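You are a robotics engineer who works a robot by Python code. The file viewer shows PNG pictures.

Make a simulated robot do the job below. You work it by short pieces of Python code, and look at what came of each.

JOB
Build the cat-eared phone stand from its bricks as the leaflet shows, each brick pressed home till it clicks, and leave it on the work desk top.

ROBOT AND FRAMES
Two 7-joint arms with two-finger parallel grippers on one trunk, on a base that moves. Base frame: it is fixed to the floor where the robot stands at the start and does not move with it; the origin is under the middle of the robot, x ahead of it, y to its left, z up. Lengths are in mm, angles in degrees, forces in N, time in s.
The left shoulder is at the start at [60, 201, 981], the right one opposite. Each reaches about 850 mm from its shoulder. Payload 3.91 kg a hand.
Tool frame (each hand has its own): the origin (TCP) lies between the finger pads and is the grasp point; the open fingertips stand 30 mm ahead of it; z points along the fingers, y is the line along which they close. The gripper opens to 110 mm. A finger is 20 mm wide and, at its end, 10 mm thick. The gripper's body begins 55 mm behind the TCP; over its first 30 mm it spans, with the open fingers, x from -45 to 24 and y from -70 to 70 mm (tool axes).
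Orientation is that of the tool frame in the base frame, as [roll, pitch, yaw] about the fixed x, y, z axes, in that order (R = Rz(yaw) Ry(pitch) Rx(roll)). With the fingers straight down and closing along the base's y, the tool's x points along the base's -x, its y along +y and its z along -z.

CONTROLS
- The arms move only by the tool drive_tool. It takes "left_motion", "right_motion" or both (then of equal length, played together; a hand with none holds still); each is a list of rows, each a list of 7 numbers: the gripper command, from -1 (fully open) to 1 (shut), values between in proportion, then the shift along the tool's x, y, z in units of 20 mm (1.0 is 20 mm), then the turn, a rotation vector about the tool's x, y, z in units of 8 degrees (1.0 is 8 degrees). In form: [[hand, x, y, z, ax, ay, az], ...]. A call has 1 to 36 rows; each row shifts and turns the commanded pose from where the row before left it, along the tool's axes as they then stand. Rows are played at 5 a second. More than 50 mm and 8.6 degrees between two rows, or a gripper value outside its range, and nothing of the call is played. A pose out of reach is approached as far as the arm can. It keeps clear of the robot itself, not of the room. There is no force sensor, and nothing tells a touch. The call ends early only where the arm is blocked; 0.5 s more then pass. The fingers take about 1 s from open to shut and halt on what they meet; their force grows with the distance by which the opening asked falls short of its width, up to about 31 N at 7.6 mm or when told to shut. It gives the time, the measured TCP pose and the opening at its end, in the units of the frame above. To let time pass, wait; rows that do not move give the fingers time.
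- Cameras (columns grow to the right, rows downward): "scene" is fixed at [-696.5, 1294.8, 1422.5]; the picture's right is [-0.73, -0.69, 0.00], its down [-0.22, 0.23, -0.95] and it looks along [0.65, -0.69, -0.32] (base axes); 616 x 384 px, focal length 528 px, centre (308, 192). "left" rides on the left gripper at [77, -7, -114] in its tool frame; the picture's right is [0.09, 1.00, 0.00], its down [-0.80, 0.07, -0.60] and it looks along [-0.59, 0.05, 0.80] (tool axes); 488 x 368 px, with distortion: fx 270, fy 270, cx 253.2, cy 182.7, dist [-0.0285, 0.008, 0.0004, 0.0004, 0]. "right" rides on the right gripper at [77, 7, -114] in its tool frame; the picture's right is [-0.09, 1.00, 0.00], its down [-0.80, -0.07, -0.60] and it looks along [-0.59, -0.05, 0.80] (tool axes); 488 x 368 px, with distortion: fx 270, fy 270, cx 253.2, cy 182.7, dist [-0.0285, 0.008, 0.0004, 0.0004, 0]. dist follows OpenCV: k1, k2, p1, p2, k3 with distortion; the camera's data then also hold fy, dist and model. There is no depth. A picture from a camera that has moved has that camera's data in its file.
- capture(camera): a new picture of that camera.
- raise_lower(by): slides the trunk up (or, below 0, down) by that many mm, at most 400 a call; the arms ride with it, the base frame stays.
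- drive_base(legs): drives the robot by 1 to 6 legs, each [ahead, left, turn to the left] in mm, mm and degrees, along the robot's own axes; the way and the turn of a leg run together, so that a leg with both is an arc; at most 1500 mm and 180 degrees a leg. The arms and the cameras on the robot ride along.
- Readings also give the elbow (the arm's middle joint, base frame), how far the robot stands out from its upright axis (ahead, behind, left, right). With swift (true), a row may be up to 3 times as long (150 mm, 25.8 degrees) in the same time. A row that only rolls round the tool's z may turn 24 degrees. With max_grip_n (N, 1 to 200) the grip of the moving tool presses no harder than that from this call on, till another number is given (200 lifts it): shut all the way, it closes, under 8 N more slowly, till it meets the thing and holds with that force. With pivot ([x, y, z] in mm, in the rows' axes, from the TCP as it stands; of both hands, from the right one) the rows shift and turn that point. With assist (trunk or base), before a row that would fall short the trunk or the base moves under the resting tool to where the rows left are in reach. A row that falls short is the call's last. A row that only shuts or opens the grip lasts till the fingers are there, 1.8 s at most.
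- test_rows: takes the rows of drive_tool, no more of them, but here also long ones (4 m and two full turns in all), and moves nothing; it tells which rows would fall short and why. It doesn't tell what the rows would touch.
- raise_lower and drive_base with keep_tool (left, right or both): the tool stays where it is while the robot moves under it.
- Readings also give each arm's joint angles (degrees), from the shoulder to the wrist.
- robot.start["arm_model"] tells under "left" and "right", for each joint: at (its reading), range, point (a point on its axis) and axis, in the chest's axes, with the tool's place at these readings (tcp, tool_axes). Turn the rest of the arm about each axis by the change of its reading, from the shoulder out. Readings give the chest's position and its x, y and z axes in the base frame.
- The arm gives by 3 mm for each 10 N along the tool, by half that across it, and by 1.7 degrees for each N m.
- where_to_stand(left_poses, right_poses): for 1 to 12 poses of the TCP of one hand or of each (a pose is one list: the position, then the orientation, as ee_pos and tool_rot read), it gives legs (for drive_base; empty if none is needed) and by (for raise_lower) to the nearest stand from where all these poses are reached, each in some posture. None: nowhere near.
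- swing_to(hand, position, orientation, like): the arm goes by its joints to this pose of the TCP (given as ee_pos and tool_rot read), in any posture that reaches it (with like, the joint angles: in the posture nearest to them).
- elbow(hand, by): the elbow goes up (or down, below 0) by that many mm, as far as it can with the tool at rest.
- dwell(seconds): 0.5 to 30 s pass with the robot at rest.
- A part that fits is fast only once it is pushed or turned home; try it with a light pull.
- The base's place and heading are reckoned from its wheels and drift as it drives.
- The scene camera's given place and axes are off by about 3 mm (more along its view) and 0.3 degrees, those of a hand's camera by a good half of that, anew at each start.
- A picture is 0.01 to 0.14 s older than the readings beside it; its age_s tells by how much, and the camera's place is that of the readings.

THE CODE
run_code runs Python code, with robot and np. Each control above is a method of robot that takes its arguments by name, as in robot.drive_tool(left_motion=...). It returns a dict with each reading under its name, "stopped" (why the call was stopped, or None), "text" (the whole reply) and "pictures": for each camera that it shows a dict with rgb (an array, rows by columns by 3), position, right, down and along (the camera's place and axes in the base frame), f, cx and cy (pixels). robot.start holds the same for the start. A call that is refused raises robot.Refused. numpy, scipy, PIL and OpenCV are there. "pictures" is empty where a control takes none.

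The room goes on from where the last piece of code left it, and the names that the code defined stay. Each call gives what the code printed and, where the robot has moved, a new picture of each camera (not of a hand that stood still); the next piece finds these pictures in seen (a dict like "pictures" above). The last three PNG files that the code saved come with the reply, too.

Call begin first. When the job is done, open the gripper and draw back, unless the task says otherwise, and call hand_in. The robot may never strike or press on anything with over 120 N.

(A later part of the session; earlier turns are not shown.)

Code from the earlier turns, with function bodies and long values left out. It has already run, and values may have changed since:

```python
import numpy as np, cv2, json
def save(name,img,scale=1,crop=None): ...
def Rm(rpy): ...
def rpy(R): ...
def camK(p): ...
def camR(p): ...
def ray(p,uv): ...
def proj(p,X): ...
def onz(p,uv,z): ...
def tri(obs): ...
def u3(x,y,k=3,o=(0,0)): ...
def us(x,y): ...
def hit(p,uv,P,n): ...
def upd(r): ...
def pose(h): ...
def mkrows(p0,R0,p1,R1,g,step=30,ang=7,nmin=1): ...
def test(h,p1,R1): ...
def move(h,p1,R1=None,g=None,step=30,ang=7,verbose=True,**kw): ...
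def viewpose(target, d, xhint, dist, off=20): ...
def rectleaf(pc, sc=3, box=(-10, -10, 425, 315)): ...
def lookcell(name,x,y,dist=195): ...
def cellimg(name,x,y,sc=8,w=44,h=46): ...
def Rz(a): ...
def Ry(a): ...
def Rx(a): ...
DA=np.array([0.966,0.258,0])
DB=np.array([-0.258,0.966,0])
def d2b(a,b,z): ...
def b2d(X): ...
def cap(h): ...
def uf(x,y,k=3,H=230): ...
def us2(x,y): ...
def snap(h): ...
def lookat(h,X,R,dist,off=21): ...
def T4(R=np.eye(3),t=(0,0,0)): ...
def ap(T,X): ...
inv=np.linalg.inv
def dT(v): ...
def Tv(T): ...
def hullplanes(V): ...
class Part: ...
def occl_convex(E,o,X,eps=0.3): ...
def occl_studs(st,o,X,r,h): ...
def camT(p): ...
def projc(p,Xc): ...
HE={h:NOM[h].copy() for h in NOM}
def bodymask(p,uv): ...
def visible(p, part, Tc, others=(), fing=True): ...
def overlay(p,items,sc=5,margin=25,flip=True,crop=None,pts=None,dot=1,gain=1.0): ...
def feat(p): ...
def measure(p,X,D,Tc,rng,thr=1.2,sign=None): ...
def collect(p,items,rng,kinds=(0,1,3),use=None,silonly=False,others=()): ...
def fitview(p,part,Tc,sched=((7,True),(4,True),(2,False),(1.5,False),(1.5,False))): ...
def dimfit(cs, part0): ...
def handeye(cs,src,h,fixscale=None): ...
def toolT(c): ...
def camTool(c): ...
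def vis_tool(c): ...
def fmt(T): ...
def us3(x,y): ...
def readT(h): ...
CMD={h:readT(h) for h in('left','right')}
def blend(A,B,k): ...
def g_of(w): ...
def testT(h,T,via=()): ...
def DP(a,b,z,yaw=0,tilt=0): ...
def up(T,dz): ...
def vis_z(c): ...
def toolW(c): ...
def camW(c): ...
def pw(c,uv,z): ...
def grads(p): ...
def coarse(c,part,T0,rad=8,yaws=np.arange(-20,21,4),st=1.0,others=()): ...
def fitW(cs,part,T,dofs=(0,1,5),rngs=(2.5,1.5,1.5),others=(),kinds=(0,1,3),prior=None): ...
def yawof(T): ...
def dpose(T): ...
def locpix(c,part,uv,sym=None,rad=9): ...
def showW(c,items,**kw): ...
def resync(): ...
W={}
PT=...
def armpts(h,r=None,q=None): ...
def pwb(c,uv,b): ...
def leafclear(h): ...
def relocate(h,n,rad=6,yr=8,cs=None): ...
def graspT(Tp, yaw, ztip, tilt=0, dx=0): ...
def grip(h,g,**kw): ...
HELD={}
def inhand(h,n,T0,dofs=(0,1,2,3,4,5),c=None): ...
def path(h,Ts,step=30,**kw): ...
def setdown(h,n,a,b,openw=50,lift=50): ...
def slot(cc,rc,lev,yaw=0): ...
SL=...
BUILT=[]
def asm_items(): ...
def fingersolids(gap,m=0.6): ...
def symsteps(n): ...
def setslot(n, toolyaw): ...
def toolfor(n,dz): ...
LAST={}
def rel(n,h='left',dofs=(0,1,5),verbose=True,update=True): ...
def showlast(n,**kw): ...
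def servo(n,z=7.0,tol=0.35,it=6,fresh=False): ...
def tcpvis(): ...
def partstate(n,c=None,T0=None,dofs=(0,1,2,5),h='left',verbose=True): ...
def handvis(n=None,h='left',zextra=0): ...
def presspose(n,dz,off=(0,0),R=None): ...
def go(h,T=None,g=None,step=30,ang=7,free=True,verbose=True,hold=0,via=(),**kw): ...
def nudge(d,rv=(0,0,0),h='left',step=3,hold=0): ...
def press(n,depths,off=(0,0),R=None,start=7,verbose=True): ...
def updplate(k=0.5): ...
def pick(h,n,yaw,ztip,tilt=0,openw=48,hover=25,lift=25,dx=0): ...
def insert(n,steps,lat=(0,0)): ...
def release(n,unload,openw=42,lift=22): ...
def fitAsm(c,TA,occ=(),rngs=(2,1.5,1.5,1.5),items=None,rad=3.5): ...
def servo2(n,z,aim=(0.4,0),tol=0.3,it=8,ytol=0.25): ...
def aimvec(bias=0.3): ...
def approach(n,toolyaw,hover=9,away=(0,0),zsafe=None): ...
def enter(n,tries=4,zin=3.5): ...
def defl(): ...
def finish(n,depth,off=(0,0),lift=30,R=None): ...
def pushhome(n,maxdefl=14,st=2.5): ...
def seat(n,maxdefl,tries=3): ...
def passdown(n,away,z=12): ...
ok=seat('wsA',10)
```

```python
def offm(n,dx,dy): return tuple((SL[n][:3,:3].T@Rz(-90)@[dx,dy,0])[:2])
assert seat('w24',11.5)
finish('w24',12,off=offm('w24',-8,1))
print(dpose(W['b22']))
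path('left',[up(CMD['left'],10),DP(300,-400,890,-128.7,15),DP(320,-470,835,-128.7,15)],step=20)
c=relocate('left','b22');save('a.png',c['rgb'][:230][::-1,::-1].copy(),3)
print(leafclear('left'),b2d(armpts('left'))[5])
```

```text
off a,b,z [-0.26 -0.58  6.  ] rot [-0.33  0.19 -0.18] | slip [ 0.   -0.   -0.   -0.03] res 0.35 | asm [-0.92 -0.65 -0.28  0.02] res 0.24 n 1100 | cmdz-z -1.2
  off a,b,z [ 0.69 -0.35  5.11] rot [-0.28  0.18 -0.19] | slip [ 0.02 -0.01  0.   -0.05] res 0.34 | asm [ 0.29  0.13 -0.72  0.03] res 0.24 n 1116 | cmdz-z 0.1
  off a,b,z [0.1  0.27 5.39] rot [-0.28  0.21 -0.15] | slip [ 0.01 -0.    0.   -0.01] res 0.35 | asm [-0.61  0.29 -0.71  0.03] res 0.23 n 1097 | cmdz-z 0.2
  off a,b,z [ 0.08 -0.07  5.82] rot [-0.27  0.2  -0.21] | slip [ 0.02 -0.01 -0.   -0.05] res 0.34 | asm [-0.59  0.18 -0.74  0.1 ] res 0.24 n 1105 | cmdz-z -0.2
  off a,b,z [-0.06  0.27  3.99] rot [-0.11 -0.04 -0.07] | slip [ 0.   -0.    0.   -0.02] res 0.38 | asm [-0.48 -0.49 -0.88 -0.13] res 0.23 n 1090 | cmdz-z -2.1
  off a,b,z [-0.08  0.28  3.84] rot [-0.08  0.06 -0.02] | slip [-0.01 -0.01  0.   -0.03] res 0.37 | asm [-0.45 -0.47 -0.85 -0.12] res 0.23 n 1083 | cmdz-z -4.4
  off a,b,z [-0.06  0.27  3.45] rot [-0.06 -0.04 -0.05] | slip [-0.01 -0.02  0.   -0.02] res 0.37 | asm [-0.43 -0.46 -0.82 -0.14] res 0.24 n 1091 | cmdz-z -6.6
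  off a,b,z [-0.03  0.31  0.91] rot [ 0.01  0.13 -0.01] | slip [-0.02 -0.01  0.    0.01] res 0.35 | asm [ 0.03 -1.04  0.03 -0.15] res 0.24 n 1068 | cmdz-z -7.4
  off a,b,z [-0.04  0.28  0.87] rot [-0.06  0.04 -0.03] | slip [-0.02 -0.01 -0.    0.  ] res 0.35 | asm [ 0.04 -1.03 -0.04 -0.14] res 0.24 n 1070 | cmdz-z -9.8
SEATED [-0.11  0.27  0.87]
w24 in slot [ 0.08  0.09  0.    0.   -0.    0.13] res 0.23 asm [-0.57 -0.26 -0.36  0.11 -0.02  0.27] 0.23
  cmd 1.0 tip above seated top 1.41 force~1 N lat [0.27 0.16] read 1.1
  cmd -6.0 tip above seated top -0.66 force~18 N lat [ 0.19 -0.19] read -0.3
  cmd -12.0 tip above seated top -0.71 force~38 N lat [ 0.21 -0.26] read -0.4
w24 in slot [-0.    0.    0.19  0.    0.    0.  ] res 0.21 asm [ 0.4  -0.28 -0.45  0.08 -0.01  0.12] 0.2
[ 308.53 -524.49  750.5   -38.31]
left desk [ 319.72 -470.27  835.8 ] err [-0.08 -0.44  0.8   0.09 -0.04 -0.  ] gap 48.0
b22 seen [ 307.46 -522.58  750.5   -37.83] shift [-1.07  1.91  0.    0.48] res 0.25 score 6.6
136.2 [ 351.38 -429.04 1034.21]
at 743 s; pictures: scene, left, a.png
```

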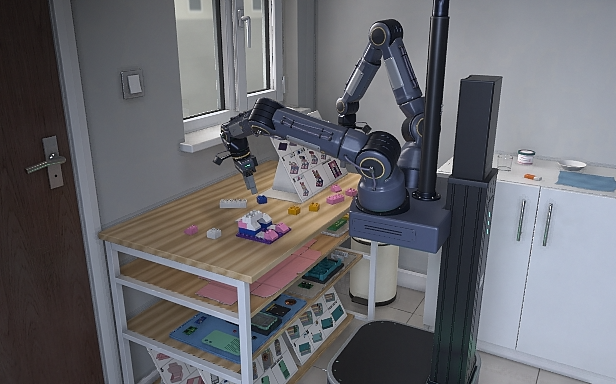

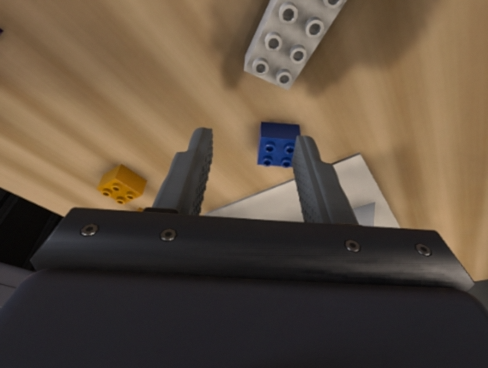

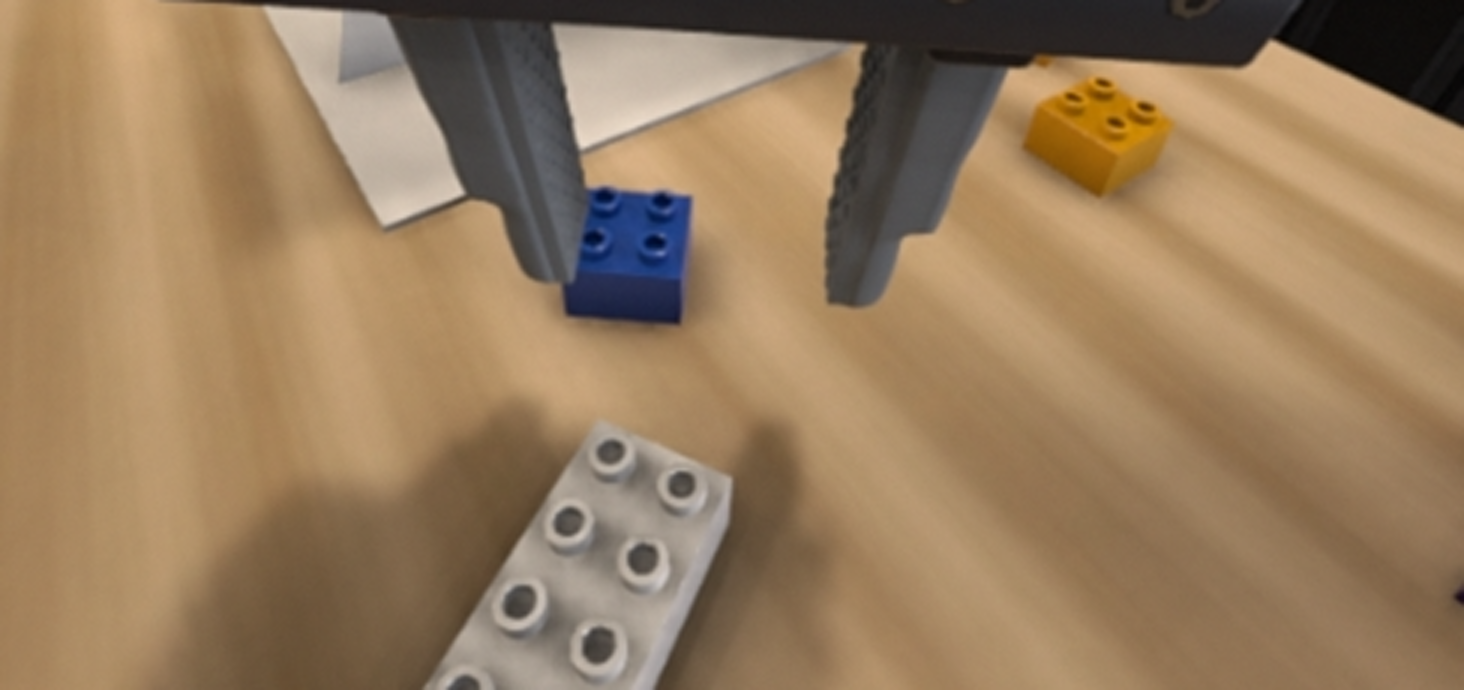

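```python
c=pick('left','b22',-128,3,tilt=15,openw=46,hover=26,lift=25)
path('left',[DP(310,-480,830,-128,15),DP(262,-425,835,-90,15)],step=15)
c=setdown('left','b22',260,-430,openw=44)
path('left',[DP(260,-430,835,-90,0)])
c=pick('left','b22',-90,7.5,openw=45,hover=24)
print(approach('b22',-90,hover=23,away=(0,-1.0),zsafe=890))
save('a.png',showlast('b22',sc=5,margin=6,gain=1.3))
```

```text
b22 seen [ 307.29 -523.37  750.5   -38.18] shift [-0.17 -0.79  0.   -0.35] res 0.19 score 6.2
gap 30.7 held at [ 2.35 -0.23 35.  ] shift after lift [-0.12 -0.09 -0.28] 0.38 0.41
left desk [ 261.46 -424.91  835.7 ] err [-0.44 -0.15  0.7  -0.24  0.13 -0.15] gap 30.7
left desk [ 261.04 -422.62  785.3 ] err [ 0.71  0.64  0.87 -0.01  0.03 -0.24] gap 30.7
b22 seen [ 260.37 -428.74  750.5     0.76] shift [0.44 1.14 0.   0.15] res 0.29 score 5.8
left desk [ 261.3 -429.   834.5] err [ 1.1   1.2  -0.5   0.17 -0.26  0.2 ] gap 43.9
b22 seen [ 260.13 -429.66  750.5     0.48] shift [-0.23 -0.92  0.   -0.27] res 0.24 score 5.6
gap 30.7 held at [-0.39 -0.38 37.9 ] shift after lift [ 0.   -0.06  0.05] 0.23 0.24
yaw diff 0.37953667454041806
  off a,b,z [-0.19 -0.05 24.07] rot [-0.07  0.02 -0.36] | slip [ 0.05  0.05  0.   -0.16] res 0.30 | asm [-0.15 -0.22 -0.01  0.25] res 0.21 n 894 | cmdz-z -0.1
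  off a,b,z [-0.12 -0.44 23.17] rot [-0.08 -0.02 -0.46] | slip [-0.   -0.    0.   -0.09] res 0.29 | asm [ 0.18 -0.38  0.64  0.13] res 0.22 n 886 | cmdz-z -0.7
  off a,b,z [ 0.4  -1.77 23.2 ] rot [-0.09  0.05  0.08] | slip [ 0.01 -0.01 -0.   -0.05] res 0.27 | asm [ 0.69 -0.87  0.69  0.05] res 0.22 n 889 | cmdz-z -0.8
  off a,b,z [-0.03 -1.24 23.51] rot [-0.06  0.05  0.06] | slip [-0.   -0.01  0.   -0.08] res 0.29 | asm [-0.34  0.34  1.12  0.05] res 0.21 n 890 | cmdz-z -1.5
True
at 768 s; pictures: scene, left, a.png
```

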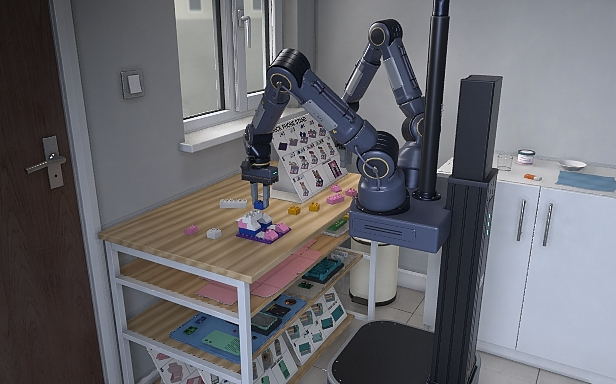

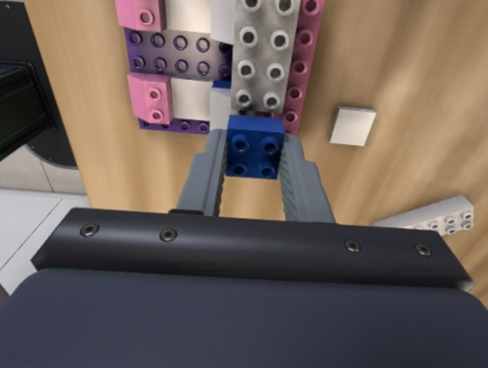

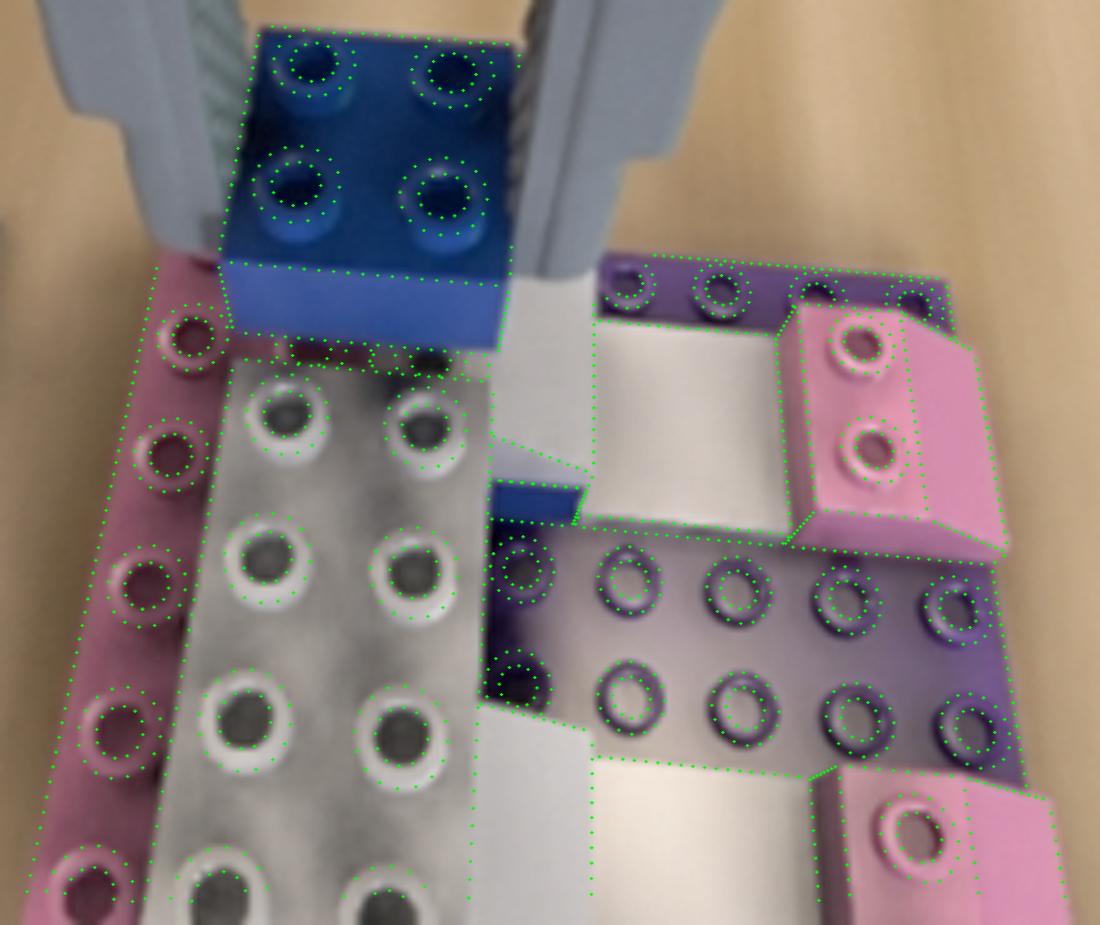

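```python
assert passdown('b22',(0,-1))
assert seat('b22',10)
finish('b22',9)
path('left',[up(CMD['left'],15),DP(200,-180,920,-45)])
path('right',[DP(55,-758,845,-13)])
c=pick('right','p22',-13,5,openw=46,hover=24)
path('right',[up(CMD['right'],25),DP(110,-600,850,0),DP(146,-428,850,0)])
c=setdown('right','p22',146,-428,openw=44)
path('right',[DP(130,-450,860,0),DP(73,-660,850,71)])
c=pick('right','p24',71,5,openw=46,hover=24)
path('right',[up(CMD['right'],30),DP(80,-560,850,30),DP(76,-445,850,0)])
c=setdown('right','p24',76,-445,openw=44)
path('right',[DP(85,-460,860,0),DP(122,-772,850,-20)])
c=pick('right','psD',-20,5,openw=46,hover=24)
path('right',[up(CMD['right'],30),DP(110,-600,850,0),DP(130,-480,860,0),DP(225,-450,850,0)])
c=setdown('right','psD',225,-450,openw=44)
path('right',[DP(220,-450,870,0),DP(120,-480,880,0),DP(80,-780,900,0)])
```

```text
off a,b,z [-0.38 -1.14 16.22] rot [-0.1   0.06  0.07] | slip [-0.   -0.02 -0.   -0.09] res 0.32 | asm [ 0.32 -0.98  0.41  0.03] res 0.24 n 856 | cmdz-z -0.5
  off a,b,z [ 0.54 -0.7   7.74] rot [-0.08  0.03  0.29] | slip [-0.02  0.06  0.    0.15] res 0.31 | asm [-0.12 -0.6   0.34 -0.  ] res 0.23 n 849 | cmdz-z -0.2
  off a,b,z [ 0.08 -0.25  6.15] rot [-0.11  0.01  0.2 ] | slip [-0.02  0.06 -0.    0.11] res 0.30 | asm [ 0.37 -0.26 -0.2   0.12] res 0.24 n 852 | cmdz-z -0.2
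  off a,b,z [ 0.79 -0.32  3.54] rot [-0.07  0.05  0.36] | slip [-0.01  0.2  -0.    0.25] res 0.24 | asm [ 0.19 -0.64 -0.24  0.06] res 0.24 n 852 | cmdz-z -1.7
  off a,b,z [ 0.81 -0.33  3.48] rot [-0.08  0.18  0.24] | slip [-0.01  0.21  0.    0.17] res 0.24 | asm [ 0.33 -0.59  0.31  0.05] res 0.24 n 845 | cmdz-z -4.7
  off a,b,z [ 0.83 -0.35  3.41] rot [-0.22  0.2   0.44] | slip [-0.01  0.19  0.    0.38] res 0.20 | asm [ 0.42 -0.64  0.74 -0.02] res 0.24 n 841 | cmdz-z -7.5
  off a,b,z [ 0.91 -0.37  3.34] rot [-0.21  0.1   0.55] | slip [ 0.02  0.18 -0.    0.49] res 0.25 | asm [ 0.52 -0.67  0.71 -0.02] res 0.24 n 849 | cmdz-z -9.9
NOT SEATED [ 0.97 -0.13  3.34]
Traceback (most recent call last):
  File "code77", line 3, in <module>
    assert seat('b22',10)
           ~~~~^^^^^^^^^^
AssertionError
at 773 s; pictures: scene, left
```

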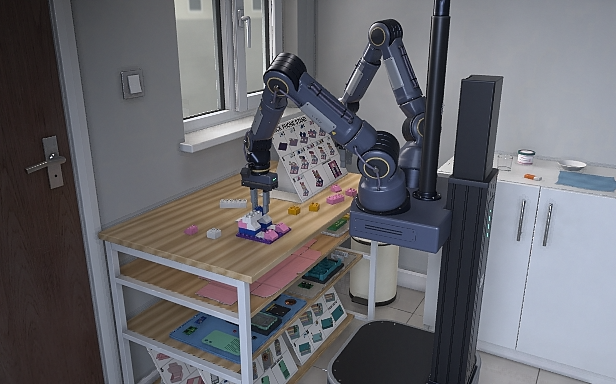

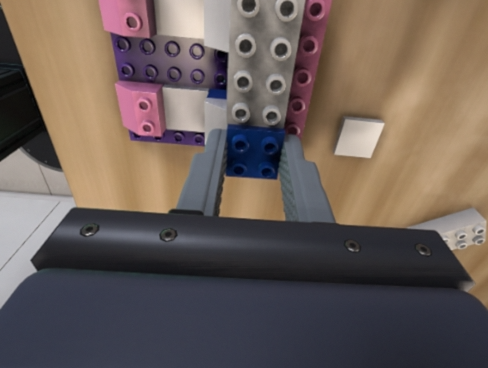

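```python
def seat(n,maxdefl,tries=3):
    d=LAST['d']
    if d[2]>6.5:
        nudge([0,0,5.6-d[2]],step=2.5,hold=1);d,rv=rel(n,update=False)
        if d[2]>7: print('CAUGHT HIGH');return False
    for t in range(tries):
        servo2(n,5.4,aim=aimvec(0.2),tol=0.35,it=4,ytol=0.35)
        nudge([0,0,-(LAST['d'][2]-2.0)],step=1.5,hold=1);d,rv=rel(n,update=False)
        across=abs(d@CMD['left'][:3,1]);along=abs(d@-CMD['left'][:3,0]-0.2)
        if (across>0.6 or along>0.9) and d[2]>3.2 and t<tries-1:
            print(' landed off, retry');nudge([0,0,defl()+2.2],hold=1);rel(n,update=False);continue
        break
    while defl()<maxdefl-1:
        nudge([0,0,-2.5],step=2.5,hold=1);d,rv=rel(n,update=False)
        if d[2]<1.2 and defl()>maxdefl*0.65:break
    print('SEATED' if d[2]<1.2 else 'NOT SEATED',d)
    return d[2]<1.2
nudge([0,0,defl()+2.2],hold=1);d,rv=rel('b22',update=False)
ok=seat('b22',10)
```

```text
off a,b,z [-0.16 -0.85  6.5 ] rot [-0.09  0.06  0.11] | slip [ 0.02  0.01 -0.    0.08] res 0.31 | asm [-0.07 -0.31  0.6   0.11] res 0.24 n 849 | cmdz-z -0.9
  off a,b,z [ 0.26 -0.02  5.04] rot [-0.11  0.04  0.3 ] | slip [ 0.02  0.07 -0.    0.38] res 0.35 | asm [ 0.29  0.07 -0.52  0.26] res 0.23 n 851 | cmdz-z 0.8
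  off a,b,z [-0.08 -0.19  2.91] rot [-0.08  0.03  0.23] | slip [0.02 0.16 0.   0.43] res 0.27 | asm [-0.36 -0.38 -0.09  0.35] res 0.24 n 857 | cmdz-z -0.5
  off a,b,z [-0.06 -0.17  2.4 ] rot [ 0.01 -0.02  0.2 ] | slip [0.03 0.16 0.   0.43] res 0.26 | asm [-0.2  -0.52  0.9   0.33] res 0.24 n 855 | cmdz-z -3.5
  off a,b,z [-0.09 -0.15  1.67] rot [ 0.05 -0.   -0.06] | slip [-0.    0.21  0.    0.22] res 0.25 | asm [-0.08  0.55 -0.09  0.33] res 0.25 n 844 | cmdz-z -4.3
  off a,b,z [-0.1  -0.19 -0.84] rot [0.03 0.05 0.23] | slip [-0.03  0.14  0.    0.51] res 0.21 | asm [-0.71 -0.04  0.37  0.39] res 0.25 n 844 | cmdz-z -4.7
  off a,b,z [-0.07 -0.19 -0.88] rot [0.03 0.06 0.31] | slip [-0.01  0.15  0.    0.59] res 0.20 | asm [-0.67 -0.02  0.39  0.39] res 0.25 n 841 | cmdz-z -7.2
SEATED [-0.02 -0.2  -0.88]
at 778 s; pictures: scene, left
```

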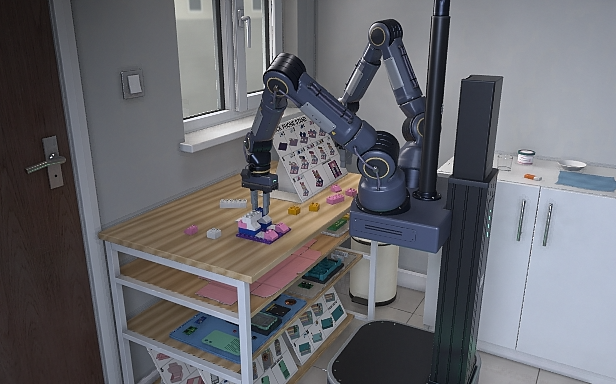

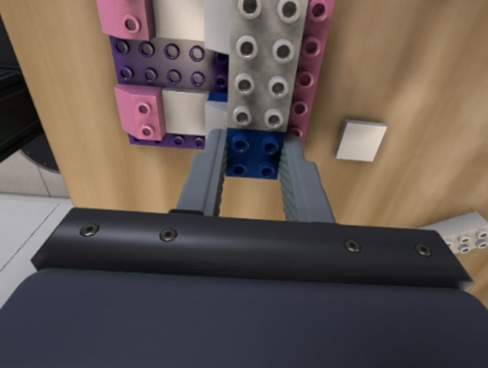

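```python
def rel(n,h='left',dofs=(0,1,5),verbose=True,update=True):
    c=snap(h);Hc0=inv(HE[h])@HELD[h]
    Ac,v,ea,na=fitAsm(c,W['plate'],occ=[(PT[n],Hc0)])
    Cw=camW(c);Tw=toolW(c)
    T,e=fitW([c],PT[n],Tw@HELD[h],dofs=dofs,rngs=(2,1.5,1.5),others=[(q,Cw@Ac@S_) for q,S_ in asm_items()])
    Th=inv(Tw)@T;sl=Tv(inv(HELD[h])@Th)
    Hc=inv(HE[h])@Th if (update or np.abs(sl[:2]).max()>0.35) else Hc0
    E=inv(Ac@SL[n])@Hc
    Sw=(W['plate']@SL[n])[:3,:3];d=Sw@E[:3,3];dd=np.array([d@DA,d@DB,d[2]]);rv=Sw@Tv(E)[3:]
    LAST.update(c=c,Hc=Hc,Ac=Ac,E=E,d=d,rv=rv,Th=Th,v=v)
    if verbose: print(f'  off {dd} rot {np.array([rv@DA,rv@DB,rv[2]])} | slip {sl[[0,1,5]]} | asm {v[[0,1,2,5]]} res {ea:.2f} n {na} | defl {toolW(c)[2,3]-CMD[h][2,3]:.1f}')
    if update: HELD[h]=Th
    if ea>0.38: raise RuntimeError('poor fit')
    return d,rv
finish('b22',9)
path('left',[up(CMD['left'],15),DP(200,-180,920,-45)])
path('right',[DP(55,-758,845,-13)])
c=pick('right','p22',-13,5,openw=46,hover=24)
path('right',[up(CMD['right'],25),DP(110,-600,850,0),DP(146,-428,850,0)])
c=setdown('right','p22',146,-428,openw=44)
path('right',[DP(130,-450,860,0),DP(73,-660,850,71)])
c=pick('right','p24',71,5,openw=46,hover=24)
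path('right',[up(CMD['right'],30),DP(80,-560,850,30),DP(76,-445,850,0)])
c=setdown('right','p24',76,-445,openw=44)
path('right',[DP(85,-460,860,0),DP(122,-772,850,-20)])
c=pick('right','psD',-20,5,openw=46,hover=24)
path('right',[up(CMD['right'],30),DP(110,-600,850,0),DP(130,-480,860,0),DP(225,-450,850,0)])
c=setdown('right','psD',225,-450,openw=44)
path('right',[DP(220,-450,870,0),DP(120,-480,880,0),DP(80,-780,900,0)])
```

```text
b22 in slot [-0.    0.16 -0.   -0.    0.    0.16] res 0.17 asm [ 0.65  0.87 -0.39  0.13 -0.04  0.43] 0.21
  cmd 1.0 tip above seated top 0.57 force~0 N lat [-0.2 -0.1] read 0.7
  cmd -4.5 tip above seated top -0.73 force~13 N lat [-0.17 -0.63] read -1.3
  cmd -9.0 tip above seated top -0.78 force~27 N lat [-0.18 -0.66] read -1.3
b22 in slot [ 0.   -0.   -0.56  0.    0.   -0.  ] res 0.18 asm [-0.13 -0.49  0.93  0.15 -0.06  0.1 ] 0.21
left desk [ 200.47 -178.97  919.1 ] err [ 0.26  1.08 -0.9  -0.    0.    0.3 ] gap 47.5
right desk [  54.67 -758.6   845.6 ] err [-0.09 -0.86  0.6   0.11 -0.2  -0.1 ] gap 44.4
p22 seen [  55.98 -758.77  750.5   -12.73] shift [ 1.23 -0.36  0.   -0.  ] res 0.17 score 5.7
gap 30.7 held at [ 1.41  0.09 34.75] shift after lift [ 0.04 -0.01  0.25] 0.21 0.18
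right desk [ 146.19 -426.41  849.6 ] err [-0.16  1.48 -0.4  -0.03  0.1  -0.1 ] gap 30.7
right desk [ 147.3  -428.05  785.5 ] err [-0.   -0.12  0.75  0.13  0.03 -0.08] gap 30.7
p22 seen [ 147.41 -427.41  750.5    -0.04] shift [ 1.45  0.47  0.   -0.32] res 0.17 score 5.5
right desk [  71.79 -660.4   850.8 ] err [-1.   -0.87  0.8   0.3  -0.02 -0.1 ] gap 43.6
p24 seen [  73.18 -659.29  750.5    71.77] shift [-0.03  0.62  0.    0.18] res 0.19 score 5.8
gap 30.9 held at [-0.23  0.03 34.63] shift after lift [-0.03  0.02 -0.07] 0.24 0.23
right desk [  77.51 -444.08  848.7 ] err [ 1.27  1.16 -1.3  -0.29 -0.08 -0.1 ] gap 30.9
right desk [  75.89 -445.1   784.7 ] err [ 0.17 -0.15  0.07 -0.04 -0.18 -0.08] gap 30.9
p24 seen [  74.9  -444.91  750.5    -0.12] shift [-1.08 -0.03  0.    0.  ] res 0.14 score 6.1
right desk [ 121.05 -772.39  849.7 ] err [-0.73 -0.82 -0.3  -0.19  0.12  0.1 ] gap 43.8
psD seen [ 125.15 -772.64  750.5  -110.87] shift [ 0.03 -0.16  0.   -0.18] res 0.17 score 6.2
gap 30.5 held at [-0.03  0.14 34.24] shift after lift [-0.02 -0.05 -0.03] 0.17 0.15
right desk [ 225.99 -450.    850.  ] err [ 1.05  0.15  0.    0.31  0.39 -0.2 ] gap 30.5
right desk [ 225.09 -450.28  785.  ] err [ 0.1  -0.17  0.76 -0.05 -0.14 -0.05] gap 30.5
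psD seen [ 225.5  -450.02  750.5   -90.05] shift [ 0.56 -0.14  0.   -0.1 ] res 0.16 score 5.3
right desk [  78.32 -781.26  899.2 ] err [-1.22 -1.86 -0.8   0.07  0.12 -0.1 ] gap 44.3
at 842 s; pictures: scene, right, left
```

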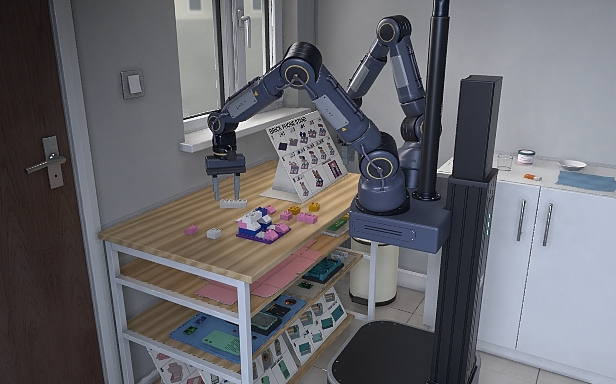

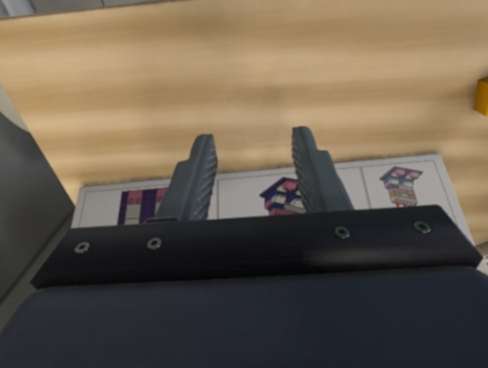

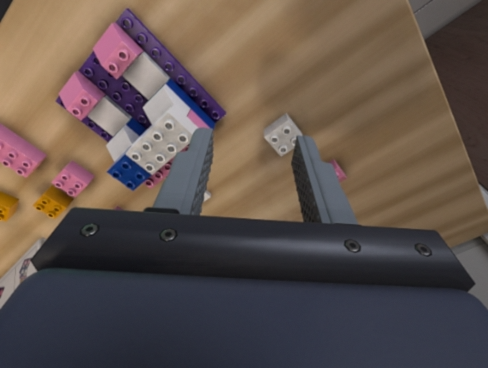

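```python
def walltop(): return W['plate'][2,3]+max(SL[n][2,3]+PT[n].h+4.6 for n in BUILT)
def over(n,yaw):
    Tg=graspT(W[n],yaw,7.5);z=max(CMD['left'][2,3],walltop()+30+20)
    A=CMD['left'].copy();A[2,3]=z;B=Tg.copy();B[2,3]=z
    path('left',[A,B,up(Tg,50)],step=25,g=g_of(48),verbose=False)
over('p24',0)
c=pick('left','p24',0,7.5,openw=46,hover=24)
print(approach('p24',-90,hover=8,zsafe=walltop()+58))
save('a.png',showlast('p24',sc=5,margin=6,gain=1.3))
assert seat('p24',11.5)
finish('p24',12)
```

```text
p24 seen [  74.88 -445.31  750.5     0.29] shift [-0.01 -0.4   0.    0.41] res 0.23 score 6.1
gap 30.5 held at [ 0.27 -0.27 37.04] shift after lift [-0.02 -0.01 -0.07] 0.23 0.2
yaw diff 0.06477177212644847
  off [0.07 1.49 9.35] rot [-0.23 -0.22  0.02] | slip [-0.03 -0.05  0.15] | asm [-0.74 -0.66 -0.63  0.14] res 0.23 n 1100 | defl -0.4
  off [ 0.23 -0.39  7.71] rot [-0.23 -0.2   0.02] | slip [ 0.01 -0.    0.02] | asm [-0.48  0.15  0.43  0.05] res 0.21 n 1052 | defl 0.1
True
  off [ 0.35 -0.68  5.87] rot [-0.22 -0.26  0.01] | slip [ 0.01 -0.01  0.03] | asm [ 0.79 -0.36 -0.12  0.11] res 0.22 n 1045 | defl -0.2
  off [-0.12 -0.15  5.24] rot [-0.22 -0.29  0.02] | slip [ 0.02 -0.01  0.03] | asm [ 0.06 -0.54 -0.41  0.11] res 0.22 n 1056 | defl -0.7
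  off [-0.08  0.06  3.65] rot [-0.22 -0.31 -0.03] | slip [ 0.03 -0.    0.04] | asm [ 0.51  0.18 -0.73  0.19] res 0.23 n 1067 | defl 0.6
  off [-0.07  0.05  3.41] rot [-0.14 -0.33 -0.03] | slip [ 0.02 -0.    0.03] | asm [ 0.51  0.19 -0.73  0.18] res 0.23 n 1065 | defl 2.9
  off [-0.06  0.04  3.17] rot [-0.1  -0.33 -0.01] | slip [ 0.02 -0.    0.02] | asm [ 0.53  0.12 -0.73  0.12] res 0.22 n 1069 | defl 5.1
  off [-0.05  0.05  2.85] rot [-0.05 -0.32 -0.02] | slip [ 0.02 -0.02  0.02] | asm [ 0.79 -0.66 -0.06  0.02] res 0.21 n 1064 | defl 8.0
  off [0.02 0.07 0.12] rot [-0.08 -0.24 -0.01] | slip [ 0.06 -0.01  0.05] | asm [ 0.26 -0.54 -0.05  0.06] res 0.22 n 1073 | defl 7.7
SEATED [-0.    0.08  0.12]
p24 in slot [ 0.   -0.   -0.    0.   -0.    0.03] res 0.22 asm [-0.4  -1.24  0.75  0.08  0.06  0.15] 0.21
  cmd 1.0 tip above seated top 0.49 force~0 N lat [-0.15 -0.11] read -0.1
  cmd -6.0 tip above seated top -0.56 force~18 N lat [-0.12 -0.4 ] read -0.5
  cmd -12.0 tip above seated top -0.57 force~38 N lat [-0.18 -0.43] read -0.5
p24 in slot [ 0.   0.  -0.1 -0.  -0.   0. ] res 0.19 asm [ 0.7  -0.12  0.86  0.11 -0.01  0.14] 0.22
at 871 s; pictures: scene, left, a.png
```

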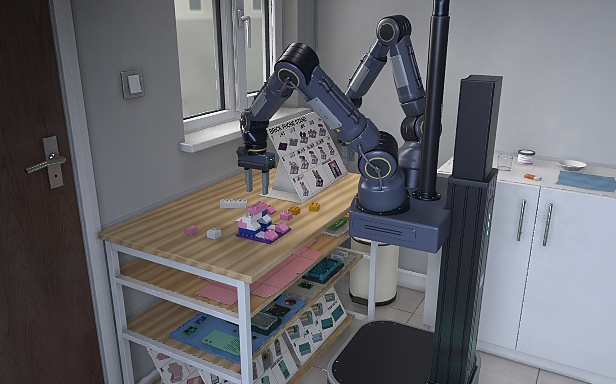

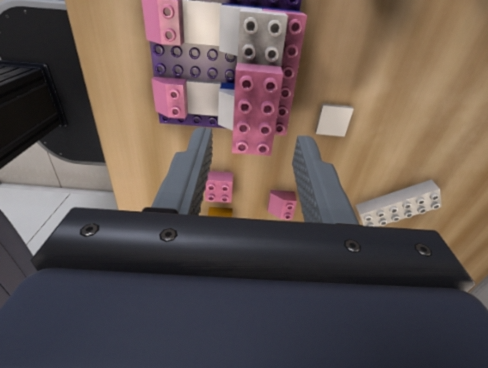

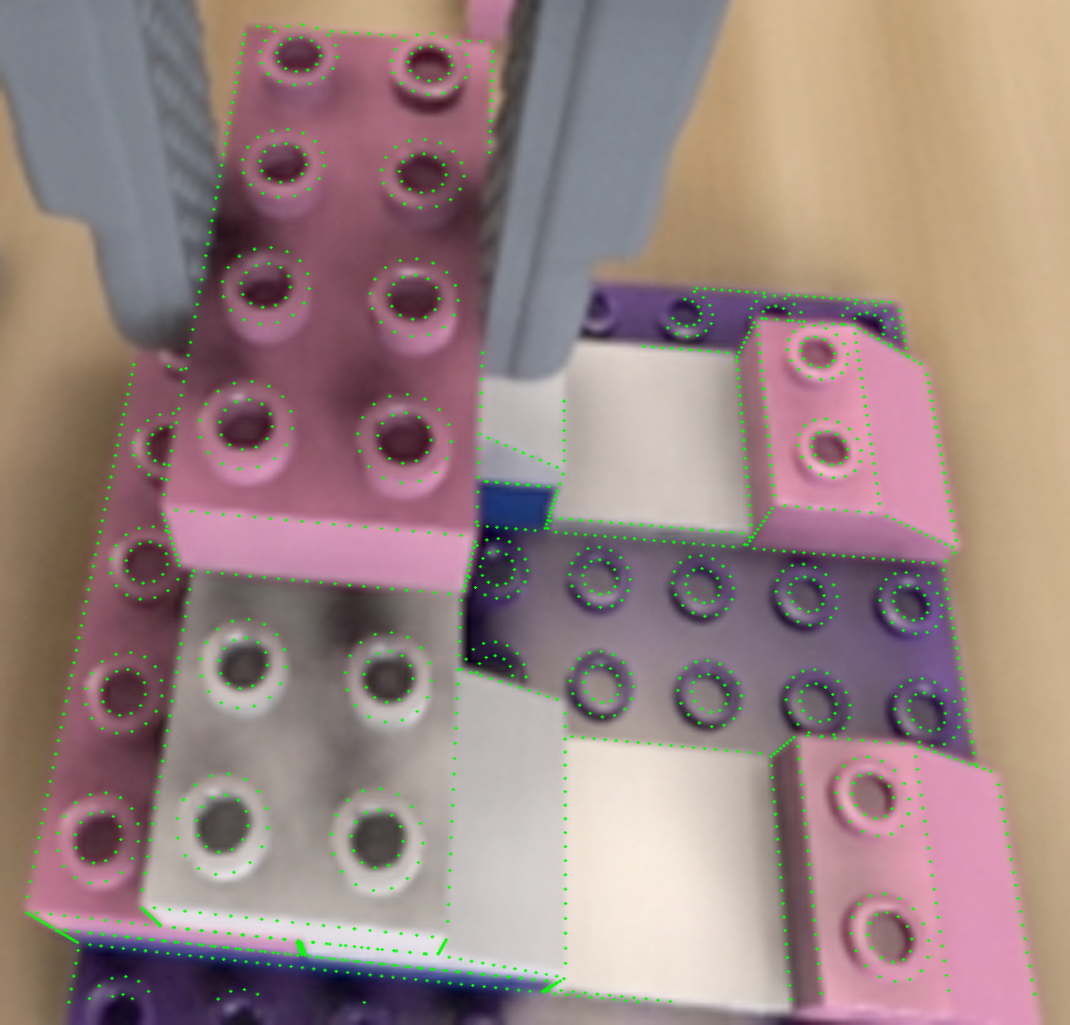

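```python
over('p22',0)
c=pick('left','p22',0,7.5,openw=42,hover=24)
print(approach('p22',-90,hover=23,away=(0,1.1),zsafe=walltop()+58))
assert passdown('p22',(0,1.1))
assert seat('p22',10)
finish('p22',9)
```

```text
p22 seen [ 145.95 -427.27  750.5     0.57] shift [-1.47  0.14  0.    0.6 ] res 0.2 score 5.7
gap 30.8 held at [ 0.14 -0.25 37.95] shift after lift [0.06 0.01 0.08] 0.24 0.25
yaw diff 0.2667383854857803
  off [-1.37  1.64 23.98] rot [-0.16 -0.35  0.09] | slip [-0.01 -0.01  0.04] | asm [ 1.04  0.24 -0.17  0.08] res 0.21 n 1170 | defl 0.1
  off [-0.    1.12 23.  ] rot [-0.24 -0.34  0.07] | slip [ 0.   -0.03 -0.08] | asm [ 0.54 -1.38  0.01  0.08] res 0.20 n 1191 | defl 0.0
True
  off [-0.17  1.37 16.42] rot [-0.23 -0.35  0.05] | slip [ 0.01 -0.02 -0.13] | asm [ 1.21 -0.68  0.15  0.09] res 0.20 n 1139 | defl 0.2
  off [-0.83  0.14  7.64] rot [-0.23 -0.31  0.07] | slip [0.05 0.05 0.2 ] | asm [ 0.12 -1.16 -0.3   0.03] res 0.20 n 1104 | defl -0.7
  off [-0.75  0.15  5.48] rot [-0.24 -0.35  0.12] | slip [0.01 0.01 0.08] | asm [ 0.88 -0.43  0.02 -0.03] res 0.20 n 1094 | defl -0.5
  off [0.2  0.52 5.56] rot [-0.22 -0.36  0.1 ] | slip [0.03 0.04 0.25] | asm [ 1.02 -0.61 -0.36  0.05] res 0.21 n 1111 | defl -0.8
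  off [ 0.61 -0.49  5.77] rot [-0.2  -0.35  0.06] | slip [0.06 0.   0.09] | asm [ 1.29 -1.4  -0.56  0.06] res 0.22 n 1116 | defl -0.8
  off [-0.65 -0.46  5.92] rot [-0.19 -0.34  0.06] | slip [0.03 0.04 0.17] | asm [ 0.7  -0.18 -0.95  0.01] res 0.20 n 1092 | defl -1.0
  off [ 0.06 -0.1   5.38] rot [-0.37 -0.04 -0.18] | slip [0.02 0.01 0.03] | asm [ 0.93 -0.94 -0.6  -0.05] res 0.20 n 1103 | defl -0.8
  off [-0.05 -0.59  2.85] rot [-0.32 -0.1  -0.1 ] | slip [ 0.03 -0.01  0.05] | asm [ 0.74 -0.74  0.13 -0.01] res 0.20 n 1096 | defl 0.8
  off [-0.02 -0.6   2.51] rot [-0.24 -0.13 -0.1 ] | slip [ 0.03 -0.03 -0.08] | asm [ 0.72 -0.72  0.14 -0.01] res 0.21 n 1095 | defl 2.9
  off [-0.   -0.58  2.05] rot [-0.18 -0.12 -0.1 ] | slip [0.06 0.01 0.07] | asm [ 1.15  0.23 -0.72 -0.02] res 0.20 n 1073 | defl 4.1
  off [-0.   -0.52 -0.47] rot [-0.28 -0.05 -0.09] | slip [-0.05 -0.02  0.07] | asm [ 1.8  -0.33 -0.52 -0.  ] res 0.21 n 1095 | defl 4.3
  off [-0.   -0.53 -0.52] rot [-0.29  0.   -0.1 ] | slip [-0.06 -0.03  0.06] | asm [ 1.9  -0.31 -0.52 -0.  ] res 0.21 n 1084 | defl 6.8
SEATED [ 0.13 -0.51 -0.52]
p22 in slot [ 0.23  0.02  0.   -0.    0.   -0.12] res 0.31 asm [ 0.24  0.16  0.23  0.1   0.05 -0.04] 0.21
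  cmd 1.0 tip above seated top 0.79 force~0 N lat [-0.3  -0.52] read 0.6
  cmd -4.5 tip above seated top -0.75 force~13 N lat [-0.14 -0.7 ] read -1.3
  cmd -9.0 tip above seated top -0.81 force~27 N lat [-0.1  -0.78] read -1.3
p22 in slot [-0.    0.    0.26 -0.    0.   -0.  ] res 0.29 asm [ 0.54  0.05 -0.5   0.06  0.06  0.01] 0.21
at 904 s; pictures: scene, left
```

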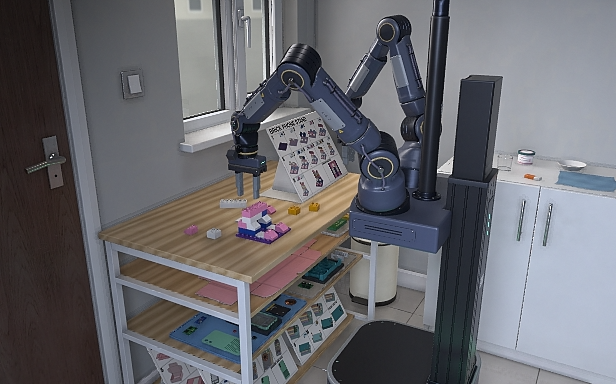

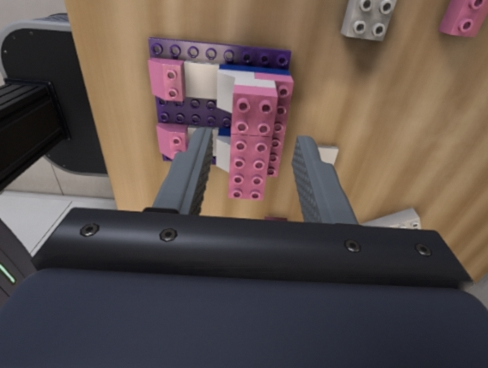

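```python
over('orangeB',0)
c=pick('left','orangeB',0,7.5,openw=44,hover=24)
print(approach('orangeB',-90,hover=8,zsafe=walltop()+58))
assert seat('orangeB',10)
finish('orangeB',9)
over('w22',0)
c=pick('left','w22',0,7.5,openw=46,hover=24)
print(approach('w22',-90,hover=23,away=(0,1.1),zsafe=walltop()+58))
assert passdown('w22',(0,1.1))
assert seat('w22',10)
finish('w22',9)
```

```text
orangeB seen [ 147.61 -485.65  750.5    -0.02] shift [-0.94 -0.83  0.   -0.3 ] res 0.23 score 5.5
gap 30.3 held at [ 0.7  -0.44 37.58] shift after lift [ 0.08 -0.   -0.03] 0.26 0.29
yaw diff 0.1354996442228753
  off [-0.29 -0.02  9.02] rot [-0.17 -0.06 -0.05] | slip [-0.03  0.02 -0.01] | asm [ 0.89 -0.35  0.5   0.03] res 0.21 n 941 | defl 0.5
  off [-0.36 -0.1   8.39] rot [-0.19 -0.09  0.01] | slip [0.   0.01 0.03] | asm [ 0.72  0.49 -0.56  0.03] res 0.20 n 937 | defl -0.4
True
  off [-0.41  0.3   6.13] rot [-0.23 -0.1  -0.03] | slip [ 0. -0. -0.] | asm [0.64 0.18 0.71 0.07] res 0.21 n 936 | defl 1.4
  off [ 0.82 -0.23  5.21] rot [-0.15 -0.06 -0.  ] | slip [-0.   -0.02  0.09] | asm [0.41 0.49 1.25 0.05] res 0.22 n 941 | defl 1.6
  off [-0.53 -0.16  5.37] rot [-0.18 -0.11 -0.01] | slip [ 0.03  0.01 -0.05] | asm [ 0.72 -0.38 -0.19  0.02] res 0.21 n 941 | defl 0.3
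  off [-0.48 -0.09  5.36] rot [-0.2  -0.09 -0.01] | slip [-0.01  0.    0.  ] | asm [ 0.68 -0.31 -0.17  0.01] res 0.22 n 936 | defl 0.3
  off [0.39 0.04 4.68] rot [-0.17 -0.06  0.01] | slip [-0.   -0.    0.02] | asm [-0.37  0.71  0.2   0.07] res 0.21 n 926 | defl 0.0
  off [-0.16  0.08  3.88] rot [-0.14 -0.04 -0.32] | slip [ 0.    0.01 -0.03] | asm [-0.05 -0.31 -0.85  0.38] res 0.21 n 927 | defl 0.8
  off [-0.15  0.06  3.36] rot [-0.06 -0.14 -0.3 ] | slip [-0.    0.01 -0.  ] | asm [-0.05 -0.26 -0.86  0.37] res 0.21 n 926 | defl 2.8
  off [-0.14  0.1   1.6 ] rot [-0.08 -0.1  -0.32] | slip [ 0.01  0.01 -0.05] | asm [ 1.12 -0.8   1.14  0.37] res 0.22 n 922 | defl 5.6
  off [-0.15  0.12  0.54] rot [-0.18 -0.17 -0.36] | slip [ 0.02 -0.   -0.04] | asm [ 0.46 -0.47 -0.09  0.37] res 0.22 n 916 | defl 5.8
  off [-0.14  0.12  0.5 ] rot [-0.18 -0.16 -0.37] | slip [ 0.01  0.   -0.02] | asm [ 0.36 -0.54 -0.03  0.38] res 0.22 n 920 | defl 8.3
SEATED [-0.17  0.08  0.5 ]
orangeB in slot [ 0.16 -0.07  0.    0.    0.   -0.26] res 0.23 asm [ 0.75 -0.28 -0.98  0.09 -0.06  0.43] 0.2
  cmd 1.0 tip above seated top 0.78 force~0 N lat [ 0.17 -0.62] read 0.5
  cmd -4.5 tip above seated top -0.90 force~12 N lat [-0.39 -0.2 ] read -0.4
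  cmd -9.0 tip above seated top -0.91 force~27 N lat [-0.41 -0.24] read -0.5
orangeB in slot [-0.    0.    0.04  0.    0.    0.  ] res 0.21 asm [ 0.84 -1.69 -0.07  0.01 -0.09  0.2 ] 0.21
w22 seen [ 266.36 -189.56  750.5    -0.34] shift [ 1.48 -1.21  0.   -0.16] res 0.19 score 4.9
gap 30.6 held at [-0.67 -0.25 37.59] shift after lift [ 0.15  0.03 -0.04] 0.32 0.29
yaw diff 0.8674539146925326
  off [-0.54  2.46 24.33] rot [-0.07  0.01  0.11] | slip [ 0.01 -0.1   0.17] | asm [ 0.52 -0.61 -0.09  0.21] res 0.22 n 1516 | defl 0.3
  off [-0.03  1.35 23.48] rot [-0.08  0.01  0.13] | slip [0.01 0.02 0.06] | asm [-0.14 -0.57 -0.51  0.08] res 0.23 n 1516 | defl 0.1
  off [-0.03  1.26 22.85] rot [-0.11  0.   -0.37] | slip [ 0.01  0.   -0.05] | asm [ 0.24 -0.39 -0.78  0.06] res 0.21 n 1513 | defl -0.4
  off [-0.08  1.2  22.86] rot [-0.08  0.   -0.37] | slip [ 0.01 -0.03  0.01] | asm [ 0.22 -0.43 -0.78  0.06] res 0.22 n 1510 | defl -0.4
True
  off [-0.04  0.63 16.69] rot [-0.17  0.05  0.12] | slip [ 0.01 -0.01  0.04] | asm [ 0.45 -0.18 -0.78  0.11] res 0.21 n 1484 | defl -0.2
  off [-0.06  0.07  7.71] rot [-0.1   0.09  0.1 ] | slip [ 0.05 -0.04  0.02] | asm [ 0.31 -0.16  0.47  0.09] res 0.23 n 1493 | defl 0.7
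  off [-0.06 -0.07  5.99] rot [-0.15  0.05  0.11] | slip [ 0.03 -0.02  0.12] | asm [ 0.42 -0.01 -0.62  0.1 ] res 0.22 n 1472 | defl 0.0
  off [-0.06  0.04  3.68] rot [-0.03  0.01  0.12] | slip [ 0.03 -0.01  0.23] | asm [ 0.33 -0.7  -0.59  0.08] res 0.22 n 1485 | defl 1.7
  off [-0.06  0.04  3.15] rot [-0.1  -0.08  0.09] | slip [ 0.04 -0.01  0.16] | asm [ 0.29 -0.3  -0.42 -0.02] res 0.22 n 1471 | defl 3.9
  off [-0.04  0.12  0.4 ] rot [-0.12  0.03  0.13] | slip [-0.02 -0.05  0.08] | asm [ 0.59 -1.65 -0.36 -0.05] res 0.22 n 1476 | defl 3.7
  off [-0.04  0.11  0.39] rot [-0.11  0.03  0.12] | slip [-0.01 -0.02  0.22] | asm [ 0.56 -1.67 -0.4  -0.03] res 0.22 n 1475 | defl 6.1
  off [-0.02  0.11  0.37] rot [-0.11  0.02  0.12] | slip [-0.   -0.03  0.24] | asm [ 0.59 -1.71 -0.44 -0.04] res 0.22 n 1472 | defl 8.6
SEATED [-0.05  0.1   0.37]
w22 in slot [ 0.14  0.09  0.   -0.   -0.    0.39] res 0.24 asm [ 0.26 -1.79 -0.76  0.14  0.04  0.04] 0.21
  cmd 1.0 tip above seated top 0.93 force~0 N lat [-0.15  0.14] read 2.0
  cmd -4.5 tip above seated top -0.63 force~13 N lat [-0.17 -0.26] read -1.0
  cmd -9.0 tip above seated top -0.68 force~28 N lat [-0.1  -0.28] read -1.0
w22 in slot [-0.   -0.    0.35  0.    0.    0.  ] res 0.21 asm [ 1.19 -0.53 -0.92  0.17  0.01 -0.03] 0.22
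at 966 s; pictures: scene, left
```

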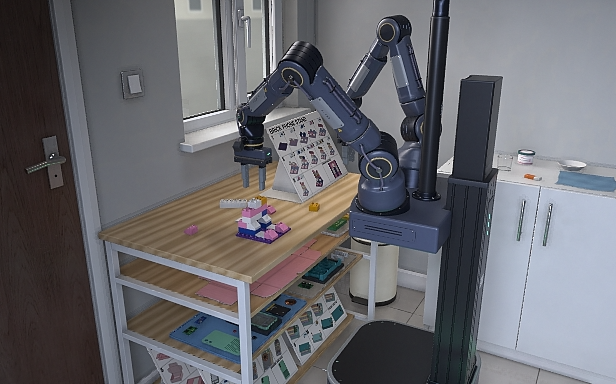

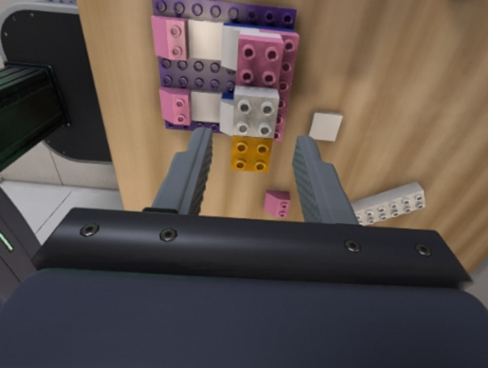

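```python
over('orangeA',13)
c=pick('left','orangeA',13,7.5,openw=46,hover=24)
print(approach('orangeA',-90,hover=23,away=(0,1.1),zsafe=walltop()+58))
assert passdown('orangeA',(0,1.1))
assert seat('orangeA',10)
finish('orangeA',9)
print(dpose(W['w26']))
over('w26',31)
c=pick('left','w26',31,7.5,openw=46,hover=24)
print(approach('w26',-90,hover=8,zsafe=walltop()+60))
save('a.png',showlast('w26',sc=5,margin=6,gain=1.3))
```

```text
orangeA seen [ 103.49 -548.58  750.5    13.29] shift [-1.34 -1.12  0.   -0.27] res 0.2 score 5.7
gap 30.3 held at [ 0.17 -0.48 37.64] shift after lift [ 0.06 -0.   -0.06] 0.26 0.36
yaw diff 0.4644711504051884
  off [-0.52  1.52 24.25] rot [-0.32  0.02 -0.  ] | slip [-0.02  0.03  0.09] | asm [ 1.24  0.28 -0.99  0.05] res 0.23 n 1281 | defl -0.6
  off [-0.73  1.61 23.58] rot [-0.28 -0.    0.02] | slip [ 0.03  0.02 -0.23] | asm [ 0.22 -0.68 -0.49 -0.02] res 0.23 n 1279 | defl 0.2
  off [-0.25  0.55 22.65] rot [-0.28  0.   -0.01] | slip [-0.    0.02 -0.03] | asm [-0.23 -1.12 -0.63  0.05] res 0.23 n 1282 | defl -0.4
True
  off [ 0.02  0.53 16.16] rot [-0.32 -0.03  0.01] | slip [ 0.05  0.   -0.23] | asm [ 0.58 -0.19 -0.27  0.08] res 0.21 n 1259 | defl -0.3
  off [-0.22  0.08  8.58] rot [-0.34 -0.    0.03] | slip [ 0.06  0.06 -0.28] | asm [-0.04 -0.61 -0.61  0.05] res 0.22 n 1241 | defl -0.1
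  off [-0.15  0.03  6.07] rot [-0.27 -0.03 -0.01] | slip [ 0.08  0.05 -0.31] | asm [ 0.25 -0.01 -0.46 -0.01] res 0.21 n 1232 | defl 0.5
  off [-0.22  0.38  3.92] rot [-0.21 -0.11 -0.06] | slip [ 0.09  0.07 -0.27] | asm [ 0.68 -1.12  0.08  0.04] res 0.21 n 1209 | defl 3.0
  off [-0.19  0.37  2.49] rot [-0.2  -0.07 -0.07] | slip [ 0.06  0.06 -0.34] | asm [ 0.82 -1.14 -0.6   0.04] res 0.21 n 1193 | defl 3.4
  off [-0.17  0.28  0.81] rot [-0.08 -0.01 -0.07] | slip [ 0.19  0.06 -0.23] | asm [-0.25 -1.32 -0.12  0.03] res 0.22 n 1188 | defl 4.6
  off [-0.15  0.27  0.76] rot [-0.08 -0.01 -0.05] | slip [ 0.2   0.07 -0.16] | asm [-0.24 -1.33 -0.08  0.02] res 0.22 n 1181 | defl 7.1
SEATED [-0.22  0.22  0.76]
orangeA in slot [ 0.31  0.09  0.   -0.   -0.    0.16] res 0.28 asm [ 0.87 -0.82 -0.14  0.16  0.04  0.04] 0.21
  cmd 1.0 tip above seated top 1.88 force~3 N lat [ 0.76 -0.14] read 2.8
  cmd -4.5 tip above seated top -1.00 force~12 N lat [ 0.72 -0.17] read -1.3
  cmd -9.0 tip above seated top -1.02 force~27 N lat [ 0.73 -0.22] read -1.4
orangeA in slot [ 0.    0.    0.65 -0.   -0.    0.  ] res 0.26 asm [ 0.41 -1.06  0.04  0.14  0.   -0.08] 0.22
[ 374.99 -439.43  750.5    31.6 ]
w26 seen [ 374.67 -438.42  750.5    31.49] shift [-0.32  1.01  0.   -0.12] res 0.23 score 5.8
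gap 30.4 held at [-0.64 -0.22 37.84] shift after lift [-0.01 -0.01 -0.03] 0.27 0.27
yaw diff 0.4561793837595758
  off [0.12 1.54 9.52] rot [-0.14 -0.09  0.13] | slip [-0.04 -0.04 -0.02] | asm [ 1.12 -0.91 -1.62 -0.13] res 0.21 n 1335 | defl -0.9
  off [0.2  1.28 8.26] rot [-0.15 -0.07  0.09] | slip [ 0.01 -0.    0.01] | asm [-0.95  0.15 -0.42 -0.02] res 0.21 n 1333 | defl 0.2
  off [-0.   -0.79  8.51] rot [-0.11 -0.08  0.09] | slip [-0.01 -0.01  0.04] | asm [-0.14  0.04  0.26 -0.01] res 0.20 n 1296 | defl 1.1
  off [0.4  0.41 7.71] rot [-0.12 -0.05  0.09] | slip [-0.01 -0.    0.  ] | asm [-0.85 -0.51 -0.65 -0.02] res 0.21 n 1320 | defl -0.2
  off [ 0.1  -1.24  8.  ] rot [-0.09 -0.08  0.08] | slip [-0.01 -0.01  0.03] | asm [-0.41 -1.08 -1.36 -0.01] res 0.22 n 1295 | defl -0.6
  off [-0.68 -0.36  7.98] rot [-0.41 -0.09 -0.17] | slip [-0.02 -0.02  0.07] | asm [1.29 0.61 0.33 0.01] res 0.21 n 1302 | defl 1.1
False
at 1019 s; pictures: scene, left, a.png
```

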